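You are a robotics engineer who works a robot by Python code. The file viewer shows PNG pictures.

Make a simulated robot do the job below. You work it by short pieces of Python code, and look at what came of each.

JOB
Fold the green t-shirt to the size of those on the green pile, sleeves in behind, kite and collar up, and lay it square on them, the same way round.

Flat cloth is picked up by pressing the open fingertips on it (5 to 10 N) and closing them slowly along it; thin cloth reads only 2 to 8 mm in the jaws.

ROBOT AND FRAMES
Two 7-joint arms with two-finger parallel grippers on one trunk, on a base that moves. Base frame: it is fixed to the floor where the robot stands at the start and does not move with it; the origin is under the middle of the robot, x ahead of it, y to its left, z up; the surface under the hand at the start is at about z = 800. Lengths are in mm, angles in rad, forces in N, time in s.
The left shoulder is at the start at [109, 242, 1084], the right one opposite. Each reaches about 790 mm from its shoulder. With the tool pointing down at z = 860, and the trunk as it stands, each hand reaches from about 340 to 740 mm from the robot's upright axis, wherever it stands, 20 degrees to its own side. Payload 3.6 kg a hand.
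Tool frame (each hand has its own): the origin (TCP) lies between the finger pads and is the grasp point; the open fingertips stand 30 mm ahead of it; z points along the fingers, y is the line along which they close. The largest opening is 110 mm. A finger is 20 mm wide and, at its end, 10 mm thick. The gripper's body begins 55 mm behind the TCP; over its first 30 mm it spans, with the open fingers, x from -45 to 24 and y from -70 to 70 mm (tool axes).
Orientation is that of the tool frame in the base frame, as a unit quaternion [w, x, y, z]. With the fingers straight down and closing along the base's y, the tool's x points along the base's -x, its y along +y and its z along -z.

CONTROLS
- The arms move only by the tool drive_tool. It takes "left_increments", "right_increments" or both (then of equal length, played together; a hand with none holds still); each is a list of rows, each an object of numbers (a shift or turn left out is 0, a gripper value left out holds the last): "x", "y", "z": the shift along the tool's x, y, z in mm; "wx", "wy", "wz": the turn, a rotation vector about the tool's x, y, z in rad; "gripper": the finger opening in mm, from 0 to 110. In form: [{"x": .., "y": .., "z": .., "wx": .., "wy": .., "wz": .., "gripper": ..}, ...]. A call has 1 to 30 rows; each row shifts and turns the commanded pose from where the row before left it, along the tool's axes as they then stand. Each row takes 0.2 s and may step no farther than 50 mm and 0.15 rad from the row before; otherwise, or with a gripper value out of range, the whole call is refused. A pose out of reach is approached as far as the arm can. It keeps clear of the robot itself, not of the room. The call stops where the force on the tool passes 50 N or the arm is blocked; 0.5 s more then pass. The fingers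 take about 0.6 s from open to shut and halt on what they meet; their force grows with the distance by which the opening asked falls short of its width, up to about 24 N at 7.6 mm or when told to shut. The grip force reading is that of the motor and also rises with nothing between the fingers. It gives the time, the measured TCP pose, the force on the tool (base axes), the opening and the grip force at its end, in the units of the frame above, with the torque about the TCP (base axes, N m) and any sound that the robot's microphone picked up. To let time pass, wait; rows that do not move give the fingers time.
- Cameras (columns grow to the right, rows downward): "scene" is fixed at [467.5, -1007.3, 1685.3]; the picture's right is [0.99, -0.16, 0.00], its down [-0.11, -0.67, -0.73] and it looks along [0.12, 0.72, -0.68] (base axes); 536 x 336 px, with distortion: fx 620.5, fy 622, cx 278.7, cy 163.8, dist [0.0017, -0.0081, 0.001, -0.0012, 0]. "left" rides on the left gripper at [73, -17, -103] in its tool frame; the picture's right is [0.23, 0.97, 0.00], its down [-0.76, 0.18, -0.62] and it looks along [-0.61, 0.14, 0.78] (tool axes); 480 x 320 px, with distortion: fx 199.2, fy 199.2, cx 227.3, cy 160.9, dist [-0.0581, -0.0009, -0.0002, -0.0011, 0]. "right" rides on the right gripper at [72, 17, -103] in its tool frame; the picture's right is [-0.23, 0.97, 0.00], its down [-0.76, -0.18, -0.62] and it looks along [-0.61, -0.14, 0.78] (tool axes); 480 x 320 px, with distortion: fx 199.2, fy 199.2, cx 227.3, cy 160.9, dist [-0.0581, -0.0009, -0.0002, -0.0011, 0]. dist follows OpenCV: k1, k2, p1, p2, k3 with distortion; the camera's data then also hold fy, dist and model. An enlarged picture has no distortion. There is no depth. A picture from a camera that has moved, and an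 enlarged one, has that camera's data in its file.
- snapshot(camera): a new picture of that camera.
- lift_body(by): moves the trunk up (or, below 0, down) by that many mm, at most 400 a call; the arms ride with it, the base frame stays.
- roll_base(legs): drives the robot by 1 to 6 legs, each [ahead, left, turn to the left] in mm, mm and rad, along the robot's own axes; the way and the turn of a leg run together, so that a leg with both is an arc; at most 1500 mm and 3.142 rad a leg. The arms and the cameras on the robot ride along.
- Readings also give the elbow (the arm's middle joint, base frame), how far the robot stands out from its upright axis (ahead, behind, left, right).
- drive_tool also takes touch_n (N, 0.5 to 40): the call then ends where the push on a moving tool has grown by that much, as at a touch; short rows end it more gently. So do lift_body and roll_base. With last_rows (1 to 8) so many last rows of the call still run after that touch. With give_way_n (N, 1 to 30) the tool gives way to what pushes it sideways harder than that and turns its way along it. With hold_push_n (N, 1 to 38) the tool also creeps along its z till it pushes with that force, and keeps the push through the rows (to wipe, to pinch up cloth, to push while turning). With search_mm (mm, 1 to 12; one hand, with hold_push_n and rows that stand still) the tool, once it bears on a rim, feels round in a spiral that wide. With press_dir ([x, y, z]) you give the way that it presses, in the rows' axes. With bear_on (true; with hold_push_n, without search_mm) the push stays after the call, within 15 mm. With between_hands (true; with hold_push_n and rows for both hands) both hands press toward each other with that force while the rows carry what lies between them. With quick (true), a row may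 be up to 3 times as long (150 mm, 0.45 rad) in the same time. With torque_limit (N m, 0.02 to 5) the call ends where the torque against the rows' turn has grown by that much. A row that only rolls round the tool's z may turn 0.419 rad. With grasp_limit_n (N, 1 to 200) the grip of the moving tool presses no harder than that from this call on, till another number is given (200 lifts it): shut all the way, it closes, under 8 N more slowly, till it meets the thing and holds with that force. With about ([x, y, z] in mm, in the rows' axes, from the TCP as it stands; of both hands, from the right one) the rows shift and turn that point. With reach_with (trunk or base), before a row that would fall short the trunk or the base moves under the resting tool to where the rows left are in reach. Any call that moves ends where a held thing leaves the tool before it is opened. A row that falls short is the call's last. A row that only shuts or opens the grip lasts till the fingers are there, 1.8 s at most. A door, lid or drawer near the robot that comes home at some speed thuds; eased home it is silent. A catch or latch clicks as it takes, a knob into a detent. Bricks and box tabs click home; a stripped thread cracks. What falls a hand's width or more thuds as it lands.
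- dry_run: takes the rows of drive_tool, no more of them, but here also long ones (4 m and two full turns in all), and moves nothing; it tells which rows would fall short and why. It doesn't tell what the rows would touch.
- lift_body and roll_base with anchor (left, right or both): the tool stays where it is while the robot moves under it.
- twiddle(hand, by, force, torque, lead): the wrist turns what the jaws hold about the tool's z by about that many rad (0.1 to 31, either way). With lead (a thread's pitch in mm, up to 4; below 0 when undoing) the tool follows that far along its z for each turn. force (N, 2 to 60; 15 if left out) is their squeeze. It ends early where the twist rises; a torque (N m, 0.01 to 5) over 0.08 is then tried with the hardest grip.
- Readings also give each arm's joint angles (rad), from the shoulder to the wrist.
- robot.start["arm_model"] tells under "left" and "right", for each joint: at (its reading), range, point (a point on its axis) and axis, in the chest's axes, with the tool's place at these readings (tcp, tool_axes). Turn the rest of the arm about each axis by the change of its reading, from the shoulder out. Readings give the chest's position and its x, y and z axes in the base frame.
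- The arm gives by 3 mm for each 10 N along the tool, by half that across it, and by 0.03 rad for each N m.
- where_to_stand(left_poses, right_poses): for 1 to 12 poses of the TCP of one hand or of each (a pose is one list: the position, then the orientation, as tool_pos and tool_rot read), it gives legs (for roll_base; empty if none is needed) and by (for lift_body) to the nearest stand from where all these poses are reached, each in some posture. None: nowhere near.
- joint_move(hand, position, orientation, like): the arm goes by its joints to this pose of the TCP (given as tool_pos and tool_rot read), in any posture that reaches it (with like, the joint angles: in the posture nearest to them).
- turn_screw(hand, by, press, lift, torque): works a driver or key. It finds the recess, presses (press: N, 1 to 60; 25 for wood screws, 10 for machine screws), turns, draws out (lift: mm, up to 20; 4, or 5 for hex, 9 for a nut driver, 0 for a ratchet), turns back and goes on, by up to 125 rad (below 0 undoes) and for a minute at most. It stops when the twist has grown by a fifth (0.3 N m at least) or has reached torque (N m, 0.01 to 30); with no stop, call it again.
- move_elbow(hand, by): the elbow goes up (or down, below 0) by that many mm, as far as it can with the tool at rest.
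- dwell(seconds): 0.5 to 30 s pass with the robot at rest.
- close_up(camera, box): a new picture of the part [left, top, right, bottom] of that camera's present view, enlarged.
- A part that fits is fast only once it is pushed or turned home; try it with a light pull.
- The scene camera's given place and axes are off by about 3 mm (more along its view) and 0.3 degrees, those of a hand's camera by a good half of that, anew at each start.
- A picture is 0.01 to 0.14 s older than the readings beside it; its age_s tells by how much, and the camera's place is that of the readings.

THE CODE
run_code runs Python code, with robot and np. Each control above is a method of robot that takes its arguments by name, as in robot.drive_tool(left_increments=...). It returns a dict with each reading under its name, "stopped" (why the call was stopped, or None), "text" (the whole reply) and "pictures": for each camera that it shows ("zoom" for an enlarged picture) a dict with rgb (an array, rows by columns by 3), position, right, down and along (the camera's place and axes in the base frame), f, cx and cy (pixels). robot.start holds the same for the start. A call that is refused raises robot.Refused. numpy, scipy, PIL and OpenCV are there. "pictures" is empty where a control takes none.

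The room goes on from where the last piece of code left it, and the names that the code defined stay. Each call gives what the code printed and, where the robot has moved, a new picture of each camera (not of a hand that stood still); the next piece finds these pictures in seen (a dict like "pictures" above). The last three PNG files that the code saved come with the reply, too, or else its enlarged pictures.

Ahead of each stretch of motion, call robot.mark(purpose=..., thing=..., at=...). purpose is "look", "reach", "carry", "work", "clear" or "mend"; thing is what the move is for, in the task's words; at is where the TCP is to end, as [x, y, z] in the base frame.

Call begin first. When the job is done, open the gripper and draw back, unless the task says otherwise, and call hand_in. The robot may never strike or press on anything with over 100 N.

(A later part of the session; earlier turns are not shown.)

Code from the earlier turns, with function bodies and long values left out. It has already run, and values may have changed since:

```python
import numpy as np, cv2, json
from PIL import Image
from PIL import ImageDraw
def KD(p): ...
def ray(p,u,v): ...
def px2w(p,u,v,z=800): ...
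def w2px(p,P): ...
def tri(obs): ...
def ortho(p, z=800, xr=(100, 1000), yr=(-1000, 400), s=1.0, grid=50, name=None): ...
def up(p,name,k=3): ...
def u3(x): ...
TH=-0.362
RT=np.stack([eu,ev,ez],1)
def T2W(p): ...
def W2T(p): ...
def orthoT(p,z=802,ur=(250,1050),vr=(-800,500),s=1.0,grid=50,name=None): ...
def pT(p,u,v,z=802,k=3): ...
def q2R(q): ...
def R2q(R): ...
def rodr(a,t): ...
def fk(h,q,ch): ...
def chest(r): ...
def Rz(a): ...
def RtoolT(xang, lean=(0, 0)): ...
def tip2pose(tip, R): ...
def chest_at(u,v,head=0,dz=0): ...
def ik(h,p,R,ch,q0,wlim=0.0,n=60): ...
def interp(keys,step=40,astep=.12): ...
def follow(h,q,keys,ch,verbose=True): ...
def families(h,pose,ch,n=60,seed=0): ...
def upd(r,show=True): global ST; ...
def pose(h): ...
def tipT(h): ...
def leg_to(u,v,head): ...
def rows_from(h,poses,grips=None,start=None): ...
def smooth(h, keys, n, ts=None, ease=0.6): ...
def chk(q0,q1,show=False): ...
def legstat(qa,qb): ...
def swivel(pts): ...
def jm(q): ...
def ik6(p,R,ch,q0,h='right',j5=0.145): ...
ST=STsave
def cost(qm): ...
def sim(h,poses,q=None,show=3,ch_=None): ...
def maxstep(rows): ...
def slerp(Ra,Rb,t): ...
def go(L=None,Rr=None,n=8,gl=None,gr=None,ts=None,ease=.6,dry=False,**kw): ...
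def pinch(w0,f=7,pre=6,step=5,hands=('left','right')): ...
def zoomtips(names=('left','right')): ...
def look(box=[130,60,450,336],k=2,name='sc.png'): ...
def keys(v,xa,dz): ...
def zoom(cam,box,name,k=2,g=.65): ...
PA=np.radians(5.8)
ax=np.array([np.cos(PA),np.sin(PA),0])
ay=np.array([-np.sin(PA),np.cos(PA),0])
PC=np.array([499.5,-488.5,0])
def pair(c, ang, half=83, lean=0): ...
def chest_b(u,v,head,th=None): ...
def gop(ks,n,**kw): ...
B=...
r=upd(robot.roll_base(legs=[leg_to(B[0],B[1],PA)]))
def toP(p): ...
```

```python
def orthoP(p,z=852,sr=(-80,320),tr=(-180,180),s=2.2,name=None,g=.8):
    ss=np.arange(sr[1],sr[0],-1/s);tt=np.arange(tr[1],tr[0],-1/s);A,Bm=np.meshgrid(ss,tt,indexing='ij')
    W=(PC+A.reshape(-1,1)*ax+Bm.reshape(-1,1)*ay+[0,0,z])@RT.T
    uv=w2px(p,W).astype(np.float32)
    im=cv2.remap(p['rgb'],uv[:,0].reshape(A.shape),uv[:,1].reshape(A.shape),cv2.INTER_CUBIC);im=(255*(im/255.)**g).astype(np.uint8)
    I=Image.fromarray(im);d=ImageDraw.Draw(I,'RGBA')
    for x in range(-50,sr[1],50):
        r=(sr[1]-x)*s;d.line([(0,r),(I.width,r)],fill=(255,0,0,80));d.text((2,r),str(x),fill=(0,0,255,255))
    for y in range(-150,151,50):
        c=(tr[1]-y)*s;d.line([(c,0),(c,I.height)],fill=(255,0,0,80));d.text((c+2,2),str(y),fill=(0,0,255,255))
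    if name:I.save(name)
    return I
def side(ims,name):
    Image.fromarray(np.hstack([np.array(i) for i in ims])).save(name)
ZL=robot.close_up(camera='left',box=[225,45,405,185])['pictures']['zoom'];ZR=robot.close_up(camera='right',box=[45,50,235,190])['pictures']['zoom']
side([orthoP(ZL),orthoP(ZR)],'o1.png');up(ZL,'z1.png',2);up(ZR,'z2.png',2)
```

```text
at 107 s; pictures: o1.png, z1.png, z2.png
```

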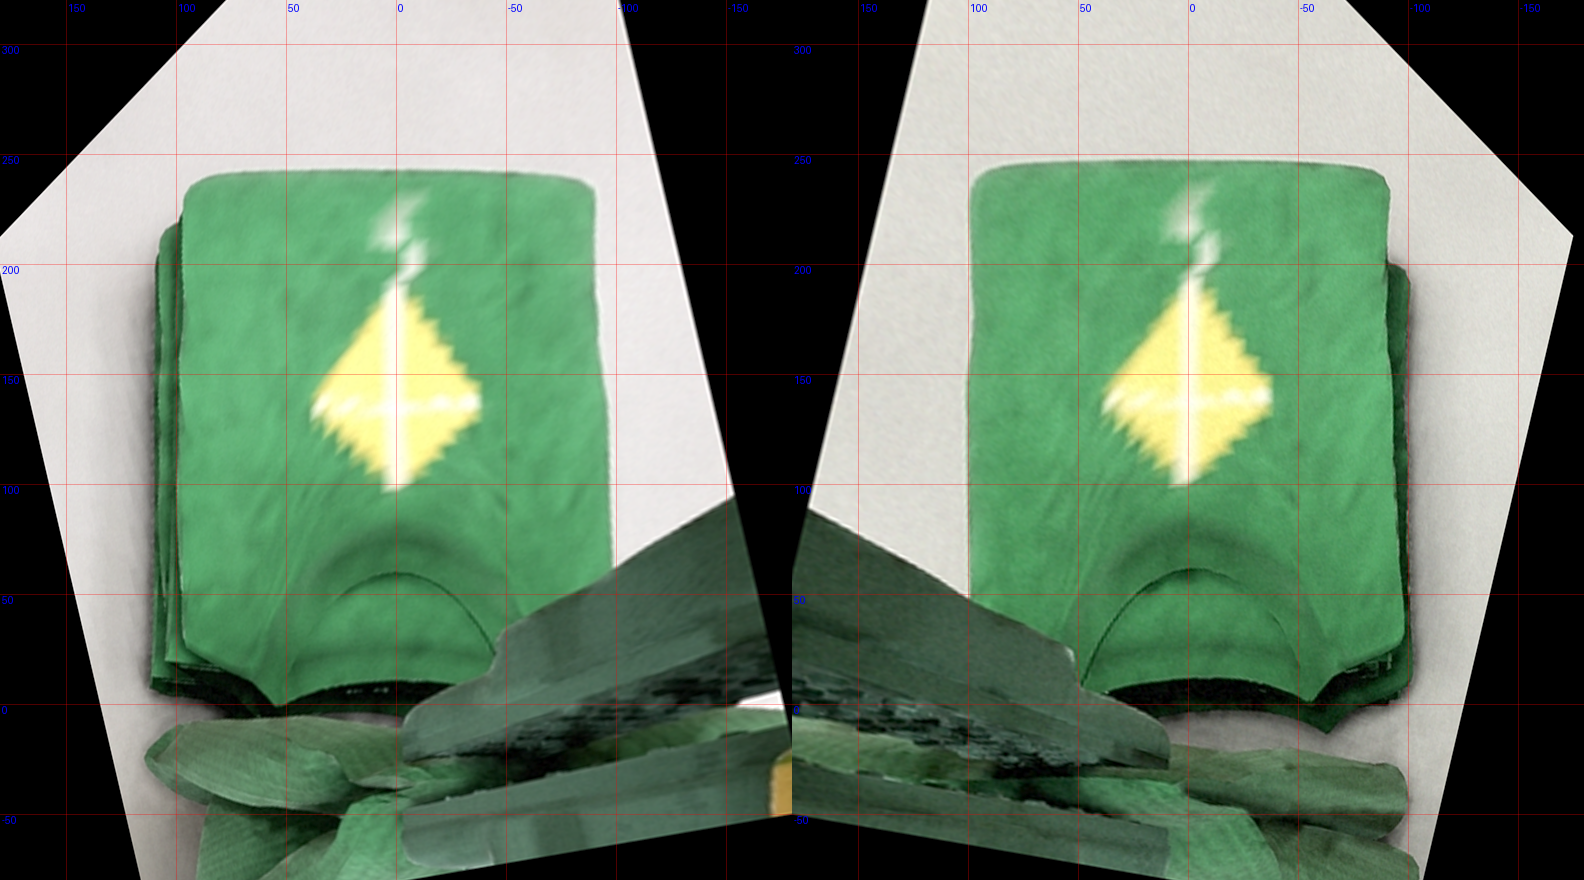

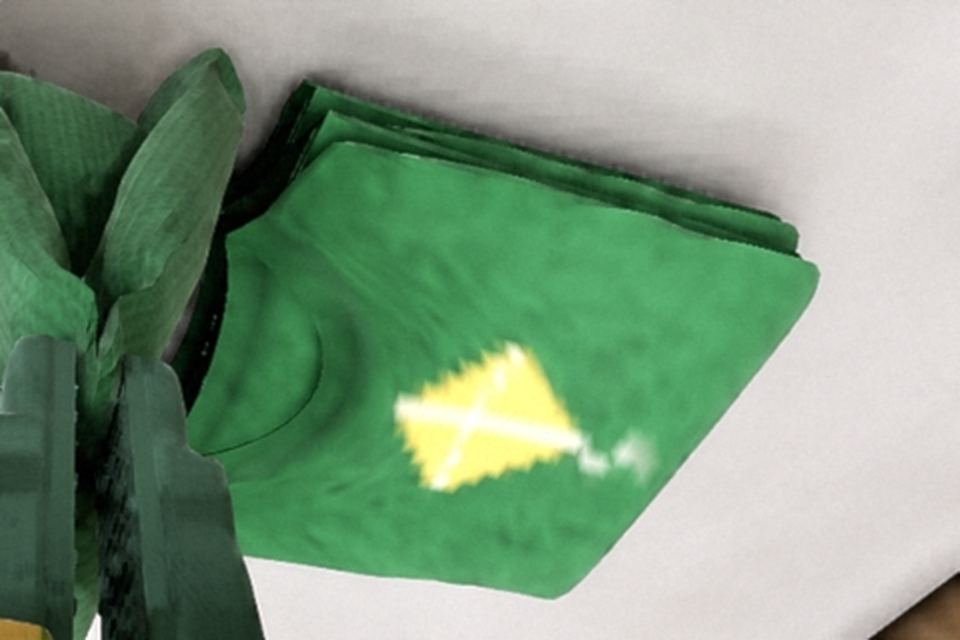

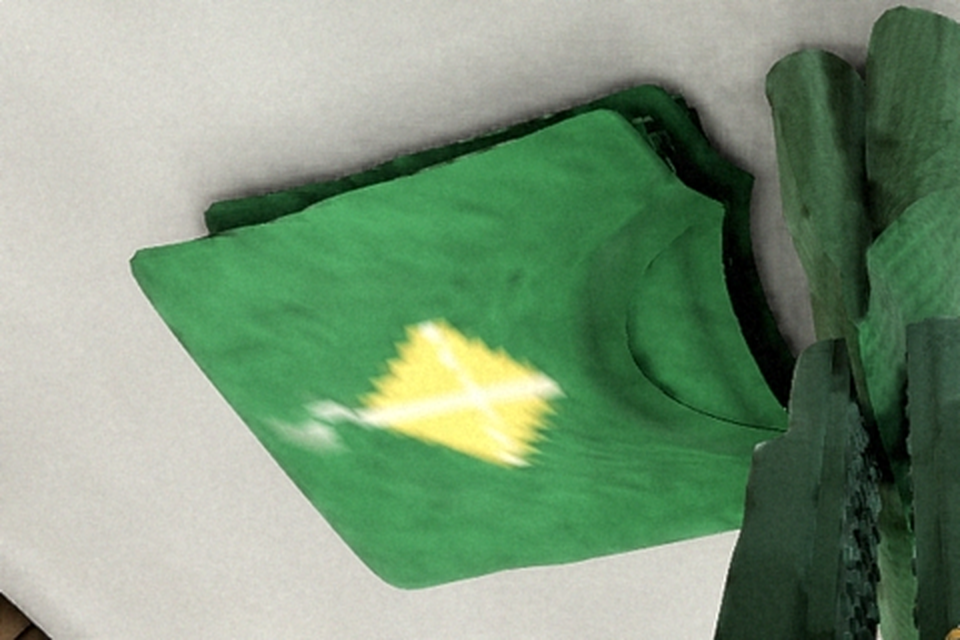

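```python
print([toP(tipT(h)) for h in('left','right')],ST['left_grip_width'],ST['right_grip_width'])
def PP(s,z,t=2.): return PC+s*ax+t*ay+np.array([0,0,z])
robot.mark(purpose='carry',thing='green t-shirt, onto the green pile',at=T2W(PP(235,898,81)).round().tolist())
HALF=78.7
r=gop([(PP(10,1040),95.8,0),(PP(75,1007),95.8,3),(PP(135,953),95.8,10)],20,ease=.5)
if r:
    print([toP(tipT(h)) for h in('left','right')])
    zoom('left',[100,10,330,170],'z1.png');zoom('right',[130,10,360,170],'z2.png')
```

```text
[array([ -66.9,   81.5, 1046.2]), array([ -65.4,  -76. , 1046.1])] 6.9 7.7
t 111.7 stopped None
  left tip [ 625.6 -396.   953. ] zdir [-0.17 -0.02 -0.99] xdir [-0.1   0.99 -0.  ] F [-0.3 -0.1  0.1] w 6.9 gf 11.6 q [ 2.1   0.23 -1.78  1.13  2.7  -2.05  0.  ]
  right tip [ 641.5 -552.3  953.3] zdir [-0.17 -0.02 -0.99] xdir [ 0.1  -0.99  0.  ] F [-0.  -0.2 -0.3] w 7.6 gf 11.9 q [ 1.86  0.2  -1.32  1.11  2.6  -2.48  0.34]
[array([134.8,  79.3, 953. ]), array([134.8, -77.8, 953.3])]
at 112 s; pictures: scene, right, left, z1.png, z2.png
```

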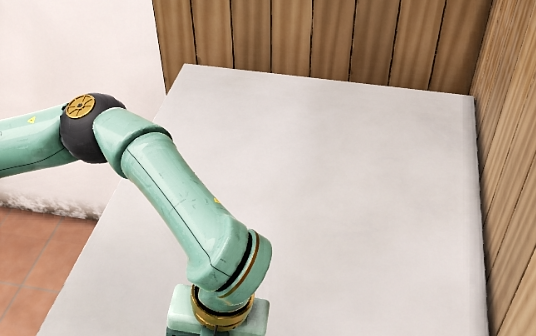

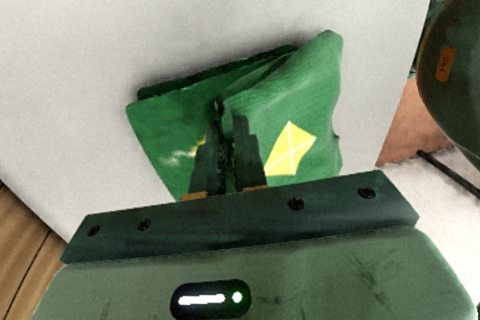

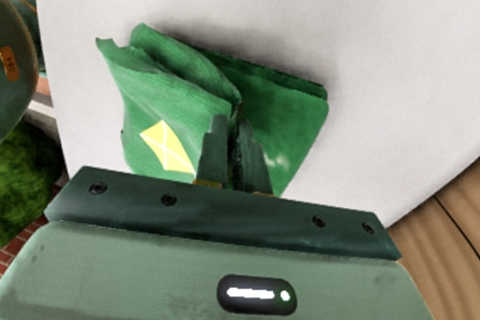

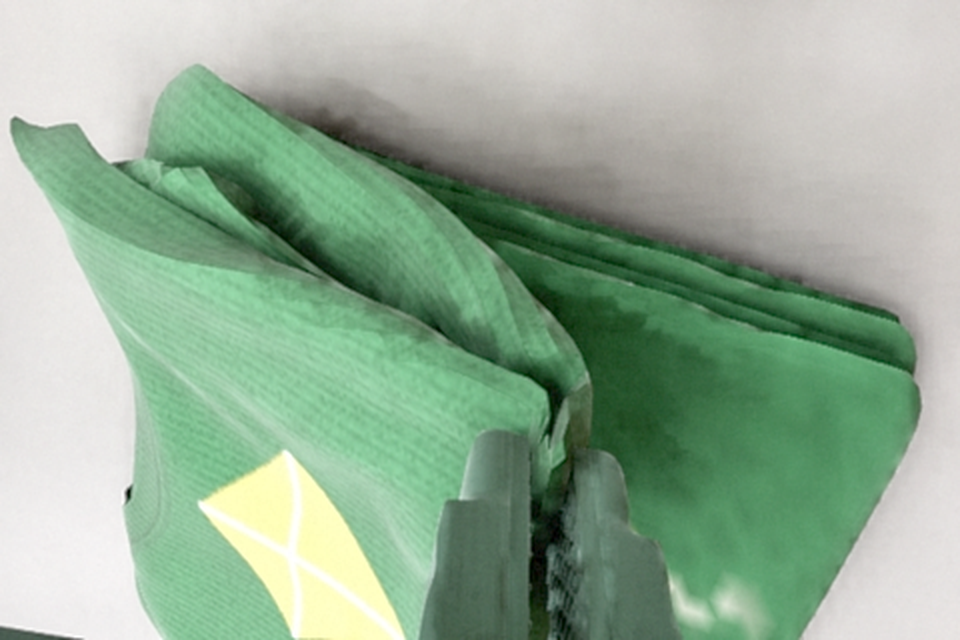

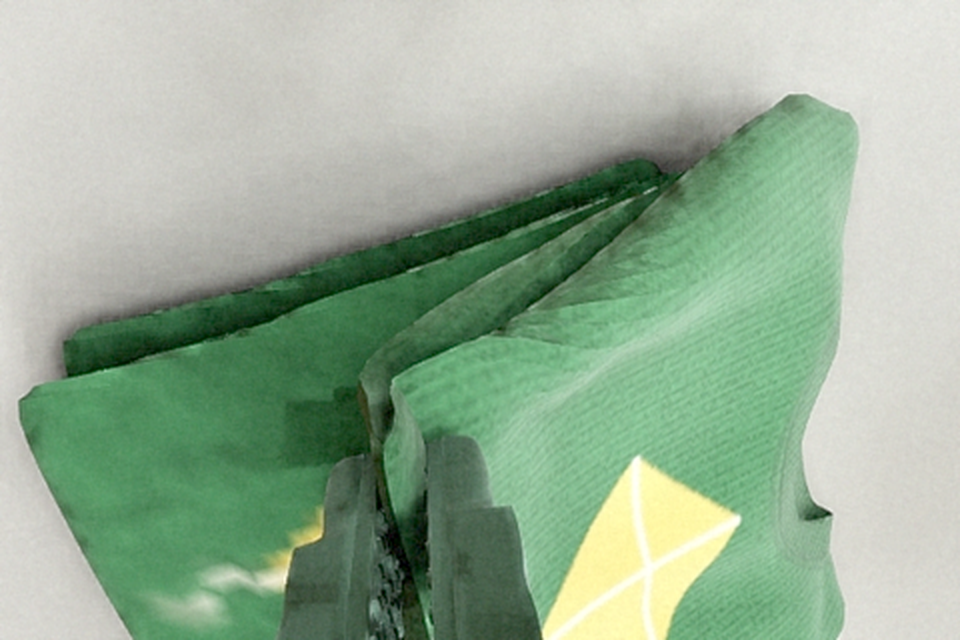

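```python
ks=[(PP(188,903),95.8,18),(PP(223,872),95.8,25)]
ps=[pair(c,a,HALF,l) for c,a,l in ks]
t=robot.dry_run(left_increments=rows_from('left',smooth('left',[p[0] for p in ps],12)),right_increments=rows_from('right',smooth('right',[p[1] for p in ps],12)))['text'];print(t)
if 'every row' not in t:
    r=upd(robot.lift_body(by=-40,anchor='both'));print(r['text'][-330:])
    print(W2T(ST['chest position']),[toP(tipT(h)) for h in('left','right')])
    gop(ks,12,dry=True)
```

```text
left hand would fall short: row 7, 8, 9, 10, 11, 12 (row 7: the arm is stretched; short by 9.0 mm and 0.017 rad; no clear posture reaches the last pose from here; it does with the base 100.0 mm ahead and 0.0 to the left and the trunk moved by -150.0; with reach_with the robot looks for a place from which the rows are in reach)
right hand would fall short: row 7, 8, 9, 10, 11, 12 (row 7: the arm is stretched; short by 12.0 mm and 0.017 rad; no clear posture reaches the last pose from here; it does with the base 100.0 mm ahead and 0.0 to the left and the trunk moved by -150.0; with reach_with the robot looks for a place from which the rows are in reach)
t 113.1 stopped None
  left tip [ 626.  -395.3  953.6] zdir [-0.17 -0.02 -0.99] xdir [-0.1   0.99  0.  ] F [-0.8 -0.1  0. ] w 6.9 gf 11.2 q [ 2.24  0.25 -1.78  1.18  2.8  -2.11  0.07]
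  right tip [ 642.2 -552.4  953.1] zdir [-0.17 -0.02 -0.99] xdir [ 0.1  -0.99  0.  ] F [ 0.1  0.1 -0.3] w 7.6 gf 11.4 q [ 2.    0.23 -1.36  1.16  2.74 -2.52  0.43]
, 1.164, 2.744, -2.525, 0.429]
right_elbow: [208.1, -907.0, 1091.9]
trunk travel left (down, up): [-164.0, 599.0]
robot x, y, heading: [-137.2, -518.1, -0.265]
stands out: [680.0, 320.0, 370.0, 360.0]
chest position: [-31.9, -547.0, 1051.1]
chest axes: [[0.9221, -0.2507, -0.2949], [0.2624, 0.965, 0.0], [0.2845, -0.0774, 0.9555]]
[ 163.88491677 -522.84638667 1051.1       ] [array([135.2,  80. , 953.6]), array([135.5, -78. , 953.1])]
[(np.float64(13.7), np.float64(0.029)), (np.float64(13.6), np.float64(0.03))] left hand would fall short: row 8, 9, 10, 11, 12 (row 8: joint 5 at its end (1 is at the shoulder); short by 9.0 mm and 0.017 rad; no clear posture reaches the last pose from here; it does with the base 100.0 mm ahead and 0.0 to the left; with reach_with the robot looks for a place from which the rows are in reach)
right hand would fall short: row 8, 9, 10, 11, 12 (row 8: the arm is stretched; short by 12.0 mm and 0.035 rad; no clear posture reaches the last pose from here; it does with the base 100.0 mm ahead and 0.0 to the left; with reach_with the robot looks for a place from which the rows are in reach)
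at 113 s; pictures: scene
```

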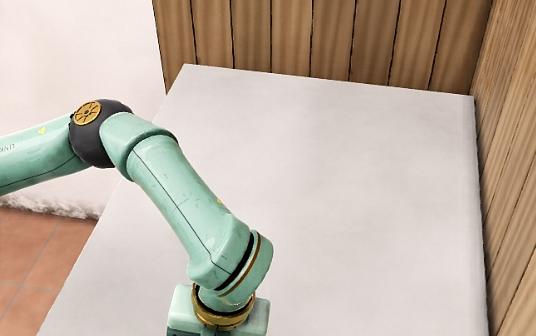

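```python
cp,cR=chest(ST)
for adv in (35,45,52):
  for ln in (14,18,22):
    out=[]
    for i,h in enumerate(('left','right')):
        c=(cp+T2W(ax)*adv,cR);q=np.array(ST[h+'_joint angles'])
        q,w=follow(h,q,[tip2pose(*pair(PP(135+adv*.0,953),95.8,HALF,10)[i]),tip2pose(*pair(PP(188,903),95.8,HALF,ln*.75)[i]),tip2pose(*pair(PP(223,872),95.8,HALF,ln)[i])],c,False)
        out.append((round(w,1),q[3:6].round(2).tolist()))
    print(adv,ln,out)
# trunk front from the two hand cameras (pictures taken before the lay): silhouette rays
z=zoom('right',[380,0,480,180],'z1.png');z2=zoom('left',[0,0,100,180],'z2.png')
PRn=robot.snapshot(camera='right')['pictures']['right'];PLn=robot.snapshot(camera='left')['pictures']['left']
side([Image.fromarray(PLn['rgb']).resize((960,640)),Image.fromarray(PRn['rgb']).resize((960,640))],'z3.png')
```

```text
35 14 [(np.float64(0.0), [0.71, 2.56, -2.35]), (np.float64(0.0), [0.66, 2.54, -2.38])]
35 18 [(np.float64(0.0), [0.48, 2.62, -2.49]), (np.float64(0.1), [0.38, 2.57, -2.52])]
35 22 [(np.float64(9.0), [0.19, 2.16, -2.79]), (np.float64(13.2), [0.19, 1.89, -2.84])]
45 14 [(np.float64(0.0), [0.82, 2.59, -2.31]), (np.float64(0.0), [0.78, 2.57, -2.33])]
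45 18 [(np.float64(0.0), [0.65, 2.67, -2.44]), (np.float64(0.0), [0.59, 2.65, -2.46])]
45 22 [(np.float64(0.1), [0.36, 2.74, -2.62]), (np.float64(1.8), [0.19, 2.65, -2.65])]
52 14 [(np.float64(0.0), [0.89, 2.6, -2.29]), (np.float64(0.0), [0.86, 2.59, -2.31])]
52 18 [(np.float64(0.0), [0.74, 2.69, -2.4]), (np.float64(0.0), [0.69, 2.68, -2.42])]
52 22 [(np.float64(0.0), [0.54, 2.79, -2.55]), (np.float64(0.0), [0.46, 2.76, -2.59])]
at 113 s; pictures: z1.png, z2.png, z3.png
```

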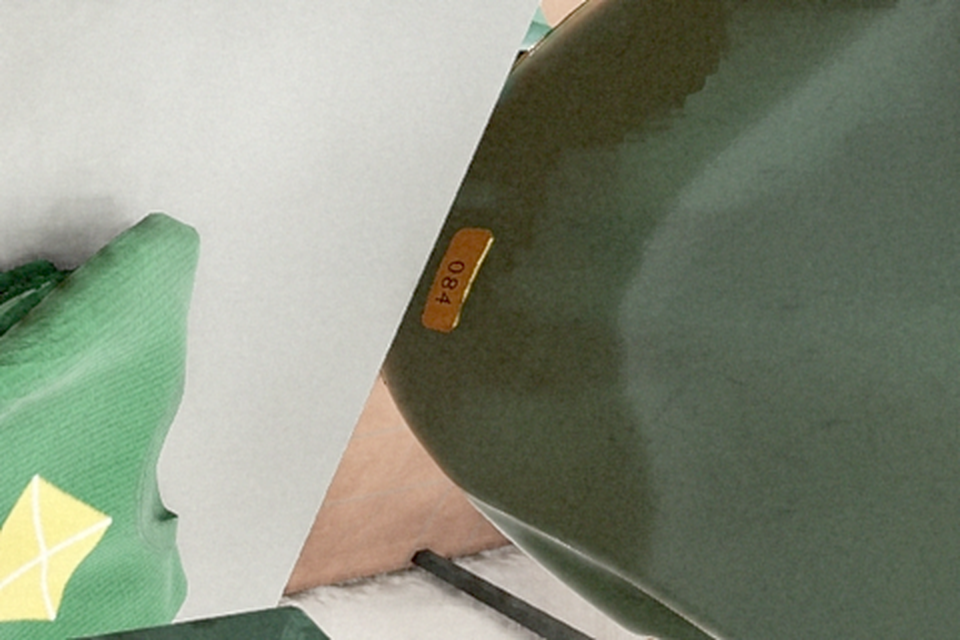

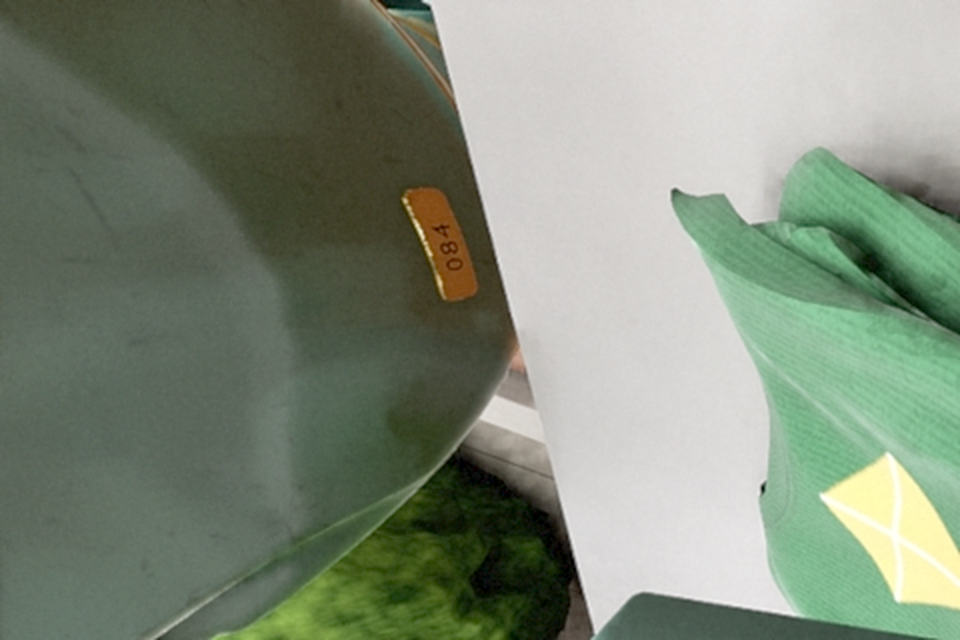

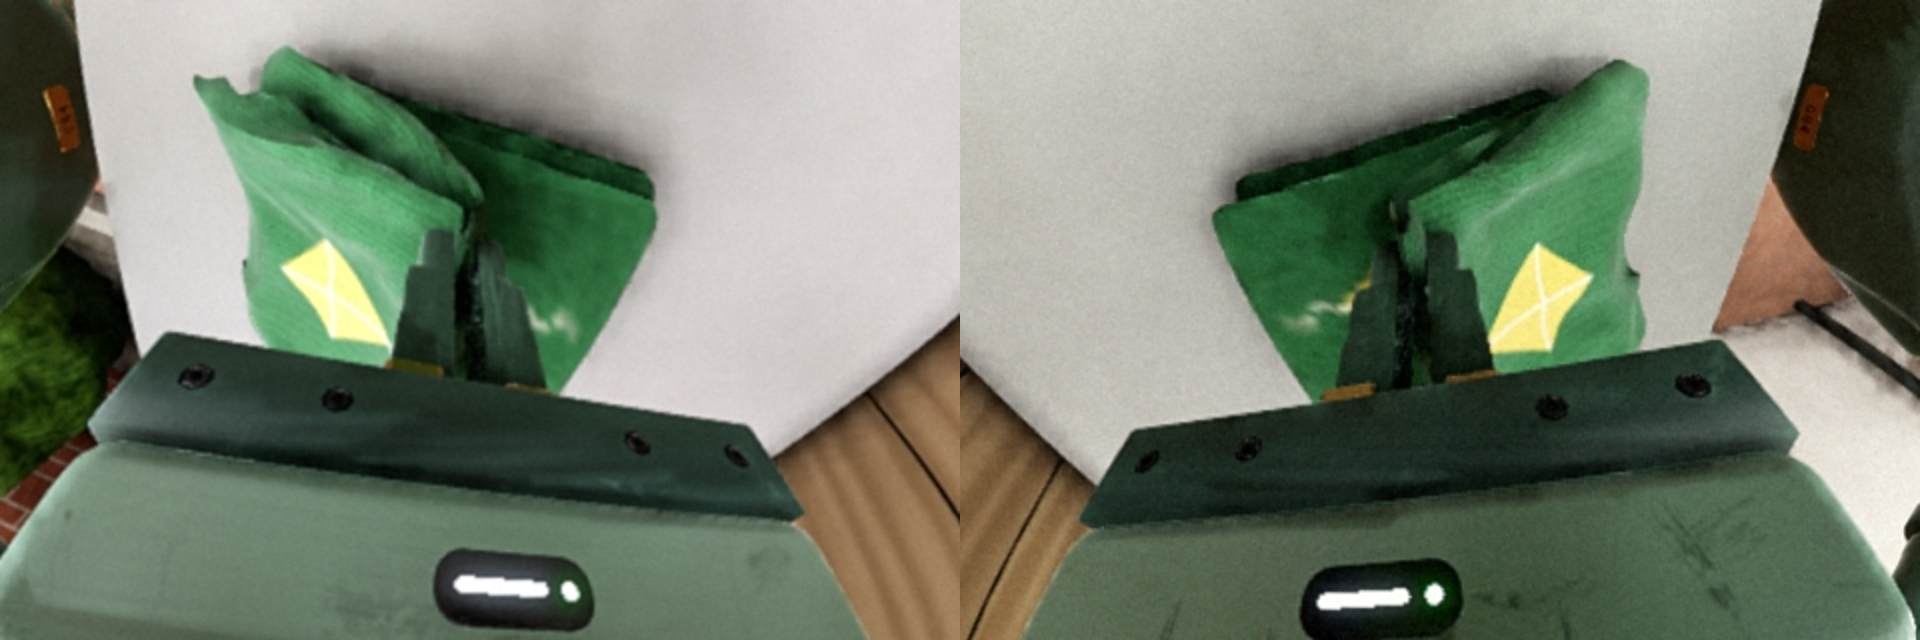

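```python
def u2(x): return (x+.5)/2-.5
for a,b in [((457,280),(441,244))]:
    X,e=tri([(z,u2(a[0]),u2(a[1])),(z2,u2(b[0]),u2(b[1]))]);print('label',W2T(X).round(1),e)
print('edge',pT(z,383,368,800,2),pT(z,525,40,800,2),pT(z2,515,330,800,2))
```

```text
label [ 218.9 -516.   754.5] [1.4, 1.4]
edge [ 300.5 -485.8  800. ] [ 301.6 -631.   800. ] [ 306.2 -522.6  800. ]
at 113 s; pictures: none, as the robot has not moved
```

```python
robot.mark(purpose='carry',thing='green t-shirt, onto the green pile',at=T2W(PP(233,899,81)).round().tolist())
r=upd(robot.roll_base(legs=[[48,0,0]],anchor='both'))
print(W2T([*ST['robot x, y, heading'][:2],0]),[toP(tipT(h)) for h in('left','right')])
if r['stopped'] is None:
    for ln in (20,17,14):
        r=gop([(PP(187,905),95.8,ln*.75),(PP(222,873),95.8,ln)],12,ease=.7)
        if r: break
    print(ln,[toP(tipT(h)) for h in('left','right')])
    zoom('left',[60,10,330,190],'z1.png');zoom('right',[130,10,400,190],'z2.png')
```

```text
t 114.9 stopped None
  left tip [ 624.3 -395.6  954.3] zdir [-0.18 -0.02 -0.98] xdir [-0.1  1.  -0. ] F [-0.5 -0.1  0. ] w 6.9 gf 11.6 q [ 2.28  0.35 -1.77  1.45  2.79 -2.02  0.18]
  right tip [ 639.7 -551.8  953.3] zdir [-0.17 -0.02 -0.99] xdir [ 0.1  -0.99  0.  ] F [ 0.3  0.3 -0.2] w 7.6 gf 11.7 q [ 2.02  0.33 -1.38  1.44  2.77 -2.42  0.54]
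[ 104.2464519  -531.95756153    0.        ] [array([133.5,  79.8, 954.3]), array([133.1, -77.2, 953.3])]
t 117.8 stopped None
  left tip [ 712.  -385.5  873.7] zdir [-0.34 -0.04 -0.94] xdir [-0.1  1.  -0. ] F [-1.1 -0.1  2.9] w 7.0 gf 11.5 q [ 1.96  0.02 -1.65  0.61  2.8  -2.41 -0.04]
  right tip [ 728.3 -542.6  873.5] zdir [-0.34 -0.04 -0.94] xdir [ 0.1  -0.99  0.  ] F [-1.4  0.9  1.5] w 7.8 gf 12.0 q [ 1.89 -0.04 -1.42  0.52  2.68 -2.57  0.07]
20 [array([221.8,  81. , 873.7]), array([222.2, -77. , 873.5])]
at 119 s; pictures: scene, right, left, z1.png, z2.png
```

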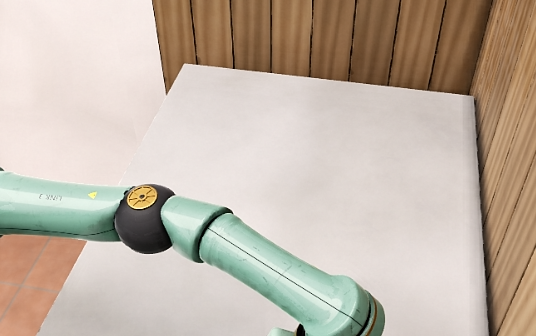

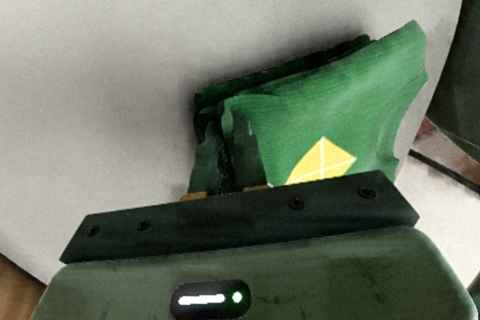

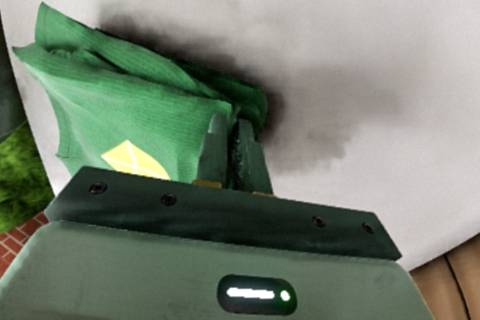

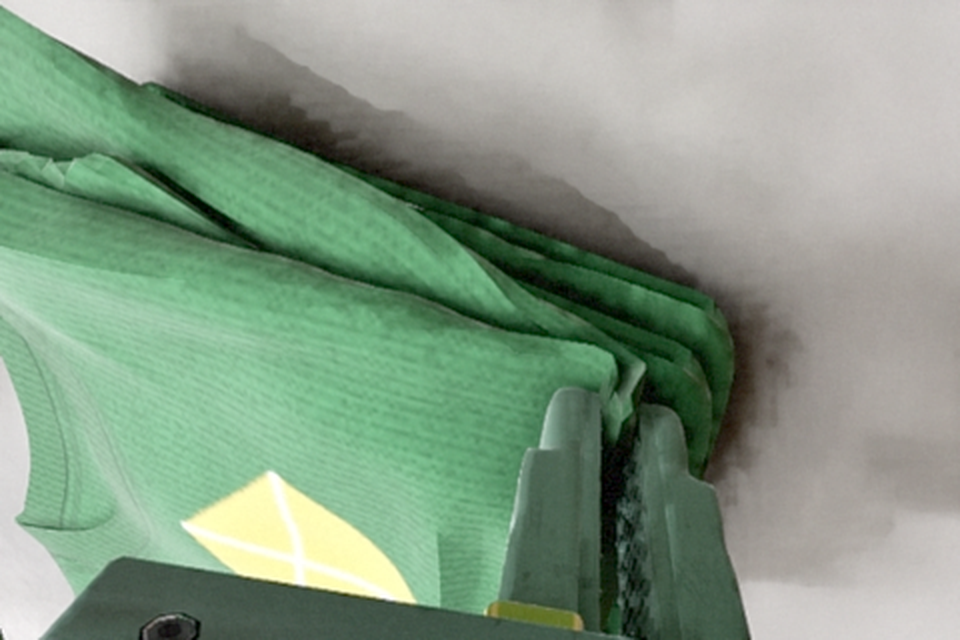

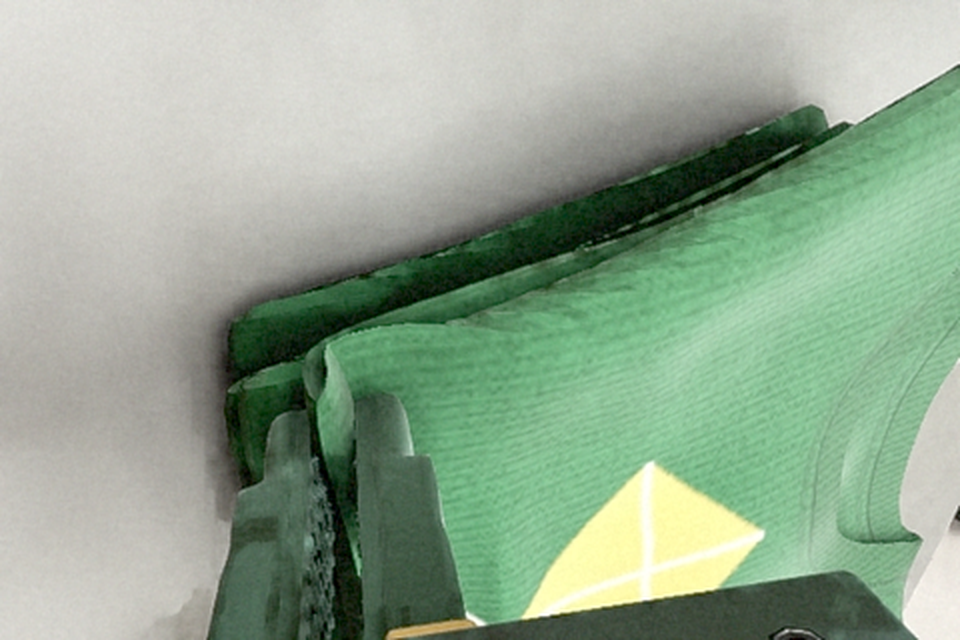

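```python
PLn,PRn=seen['left'],seen['right']
A=robot.close_up(camera='left',box=[0,0,200,200])['pictures']['zoom'];Bz=robot.close_up(camera='right',box=[270,0,470,200])['pictures']['zoom']
up(A,'z1.png',3);up(Bz,'z2.png',3)
side([orthoP(PLn,z=880),orthoP(PRn,z=880)],'o1.png')
```

```text
at 122 s; pictures: z1.png, z2.png, o1.png
```

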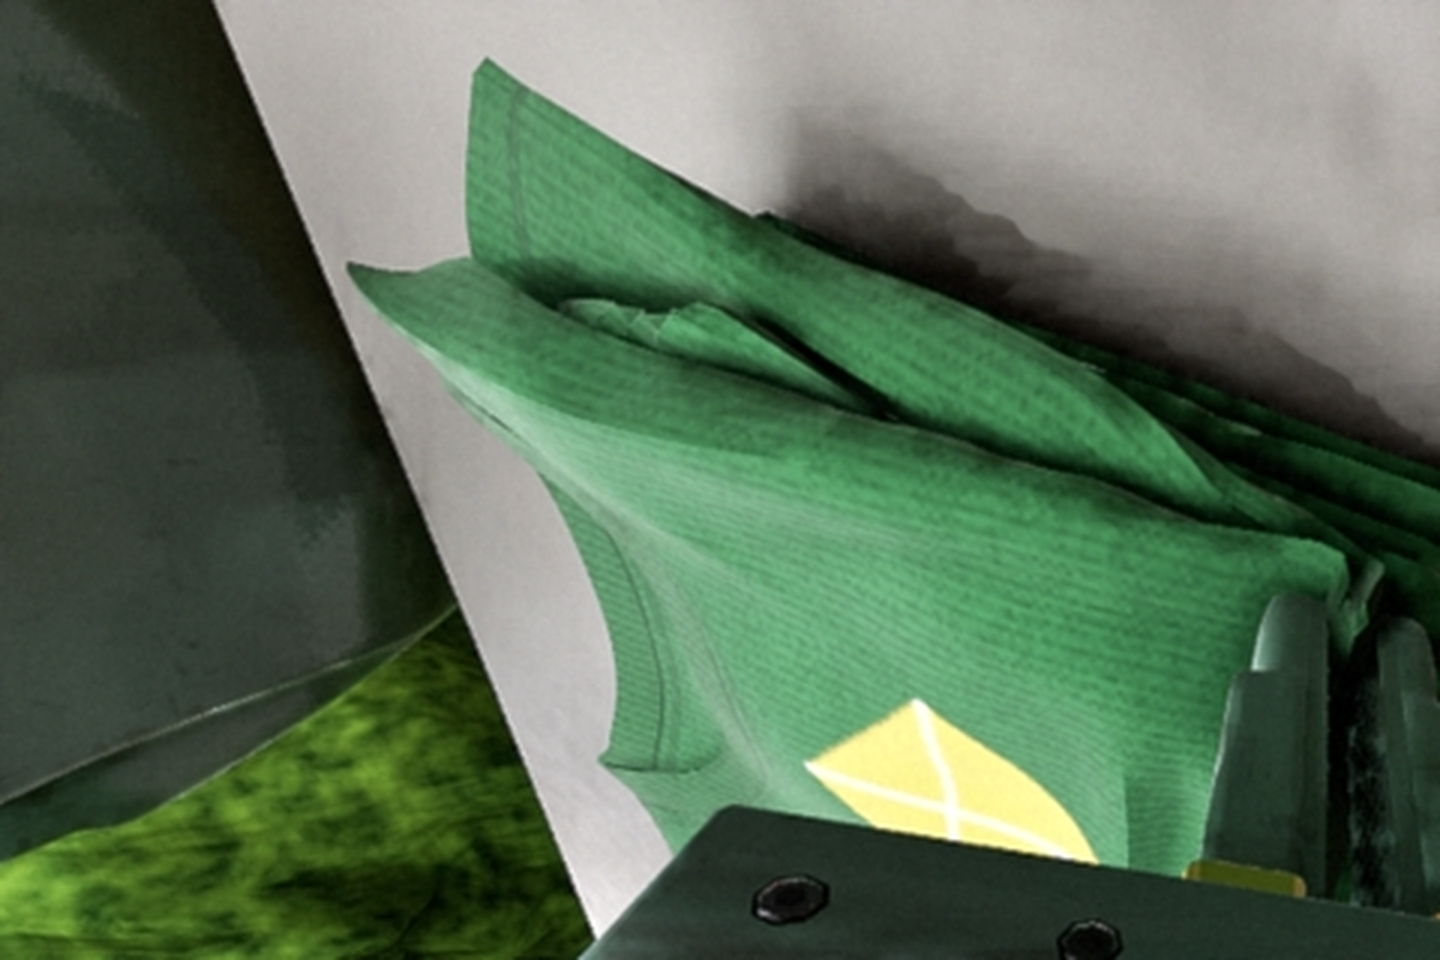

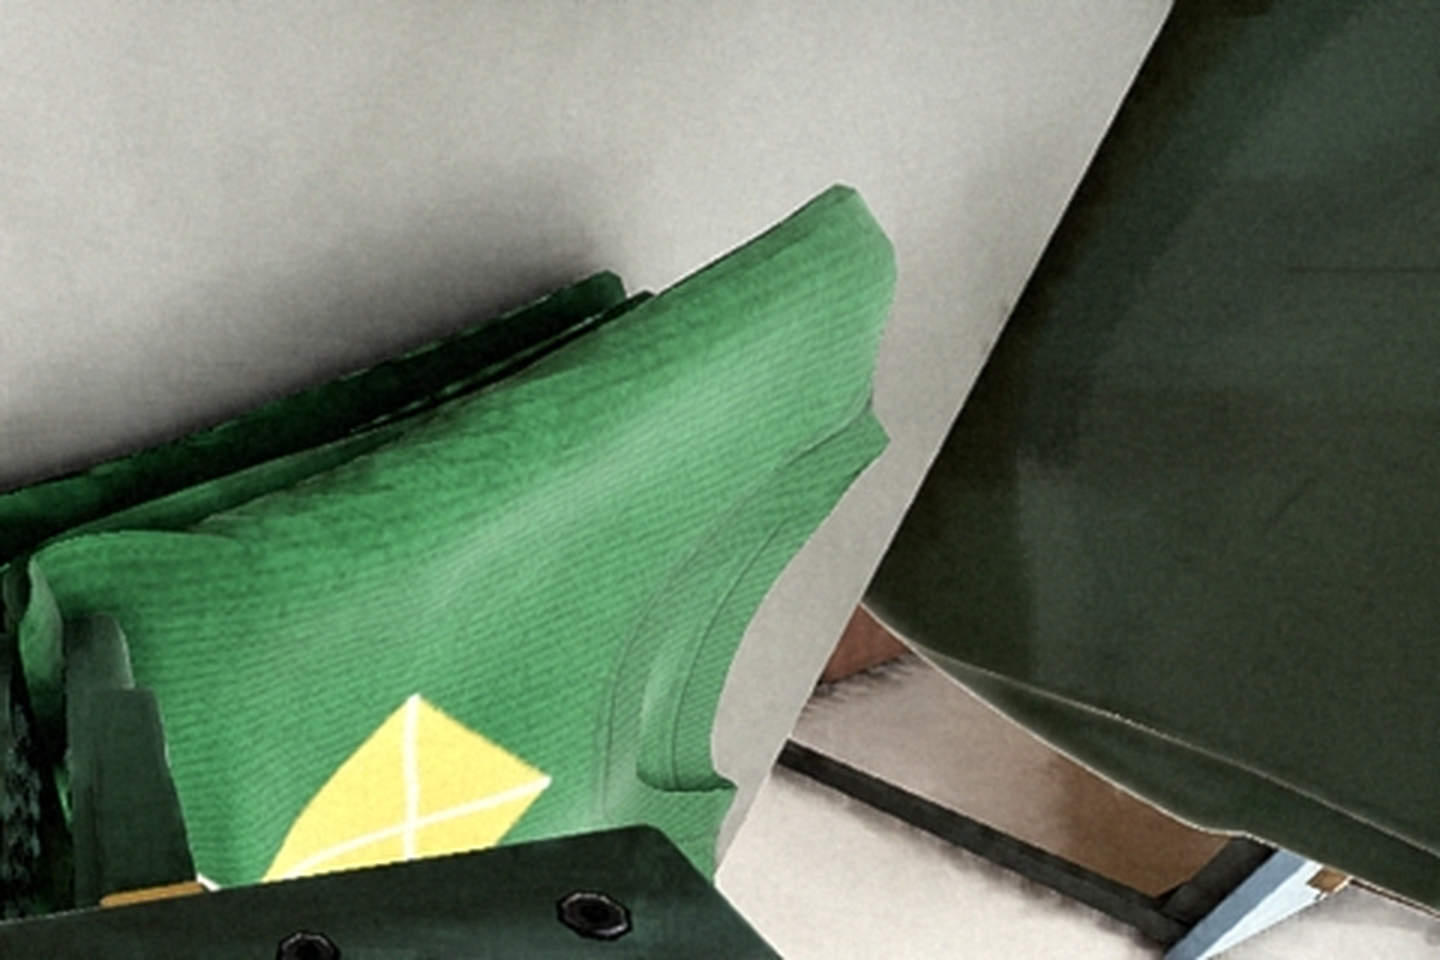

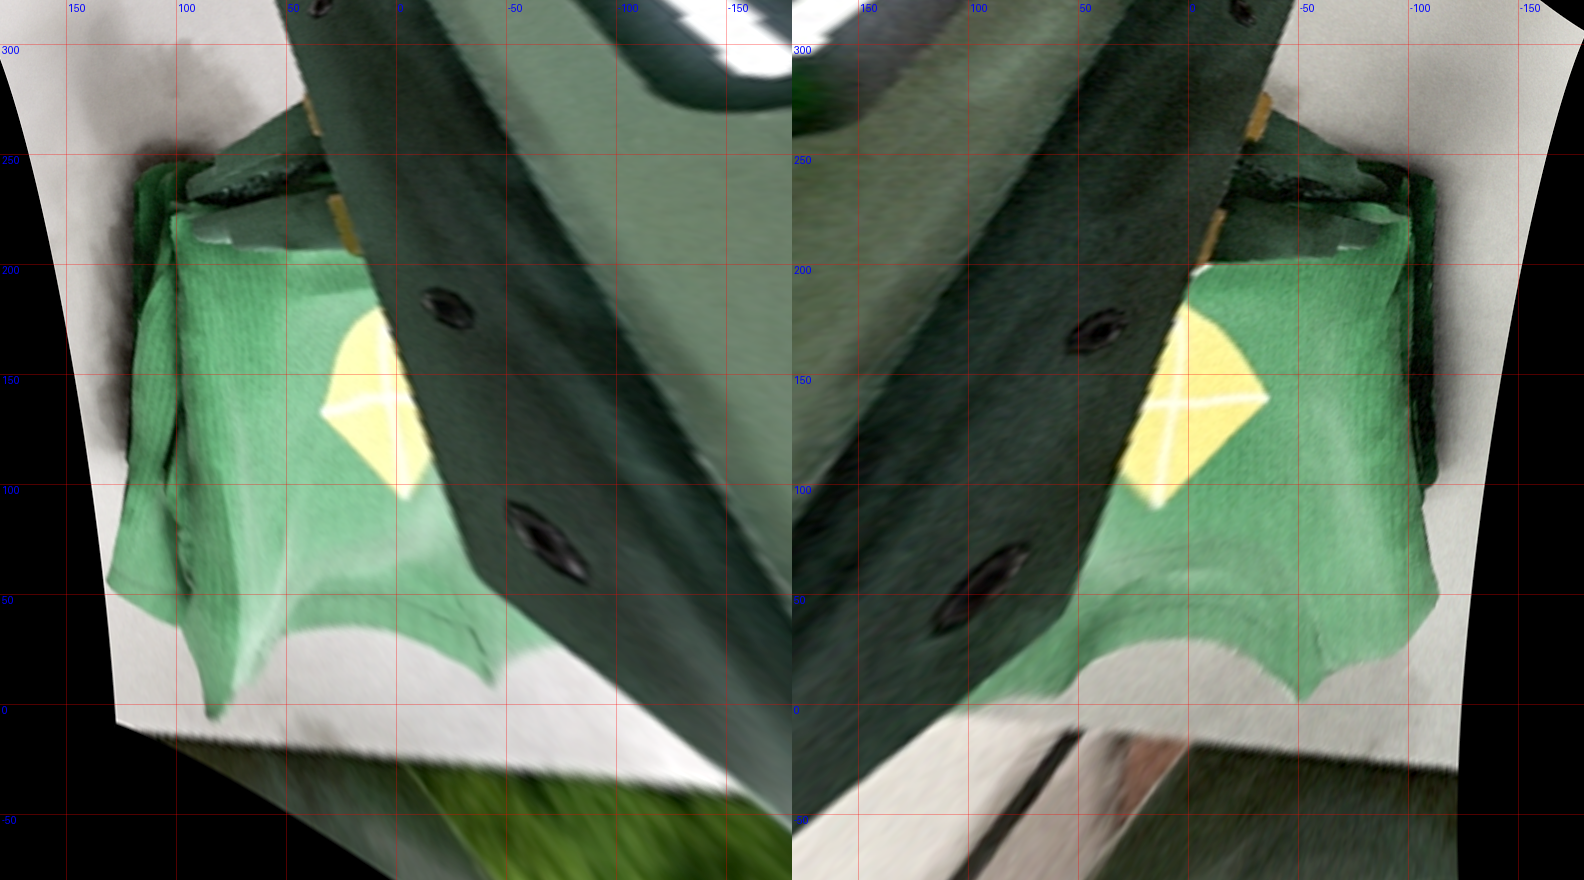

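```python
def triP(obs,k=3):
    X,e=tri([(p,(u+.5)/k-.5,(v+.5)/k-.5) for p,u,v in obs]);return toP(W2T(X)),e
print('kite top',triP([(A,806,765),(Bz,550,779)]),'cross',triP([(A,952,806),(Bz,410,828)]),'collarR',triP([(A,601,765),(Bz,890,438)]))
robot.mark(purpose='clear',thing='green t-shirt on the pile',at=T2W(PP(130,1030,100)).round().tolist())
n=20;ts=[.14,.3,.48,1]
def ksd(i):
    return [pair(PP(223,877),95.8,HALF,19)[i],pair(PP(231,892),95.8,HALF,14)[i],pair(PP(232,930),95.8,HALF+3,8)[i],pair(PP(135,1005),95.8,100,0)[i]]
g=[14,22,28]+[28]*7+[40,55,70]+[70]*7
r=go(ksd(0),ksd(1),n=n,gl=g,gr=g,ts=ts,ease=.5)
```

```text
kite top (array([100.7,   3.5, 887.1]), [1.6, 1.6]) cross (array([139.5,   5.4, 881.4]), [1.4, 1.4]) collarR (array([ 1.000e-01, -5.170e+01,  8.774e+02]), [2.2, 2.2])
t 126.0 stopped None
  left tip [ 624.5 -374.1 1003.5] zdir [-0.    0.01 -1.  ] xdir [-0.11  0.99  0.01] F [0.2 0.3 0.6] w 70.2 gf 0.1 q [ 2.31  0.44 -1.61  1.57  2.71 -2.14  0.33]
  right tip [ 644.  -572.6 1003.3] zdir [ 0. -0. -1.] xdir [ 0.1 -1.   0. ] F [-0.2  0.5 -0.2] w 69.5 gf 0.1 q [ 2.19  0.42 -1.44  1.56  2.72 -2.31  0.48]
at 126 s; pictures: scene, right, left
```

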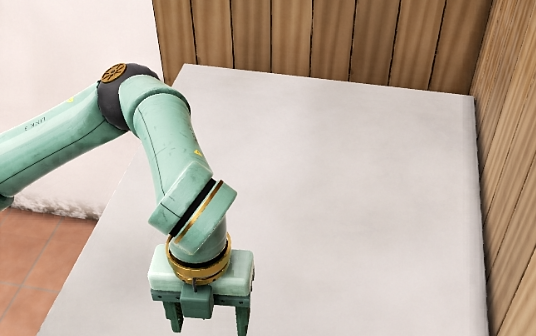

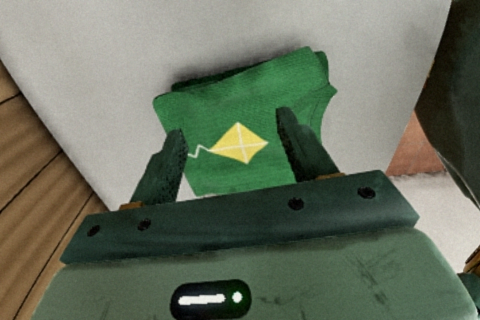

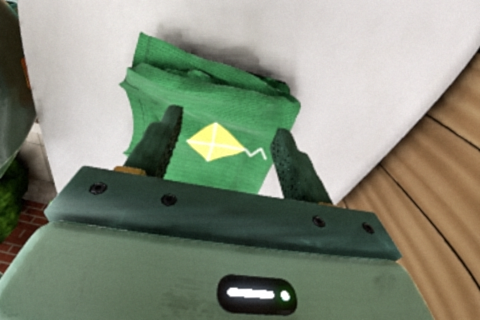

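```python
PLn=robot.snapshot(camera='left')['pictures']['left'];PRn=robot.snapshot(camera='right')['pictures']['right']
A=zoom('left',[100,20,360,195],'z1.png',3,.8);Bz=zoom('right',[100,20,360,195],'z2.png',3,.8)
side([orthoP(A,z=875),orthoP(Bz,z=875)],'o1.png')
```

```text
at 126 s; pictures: z1.png, z2.png, o1.png
```

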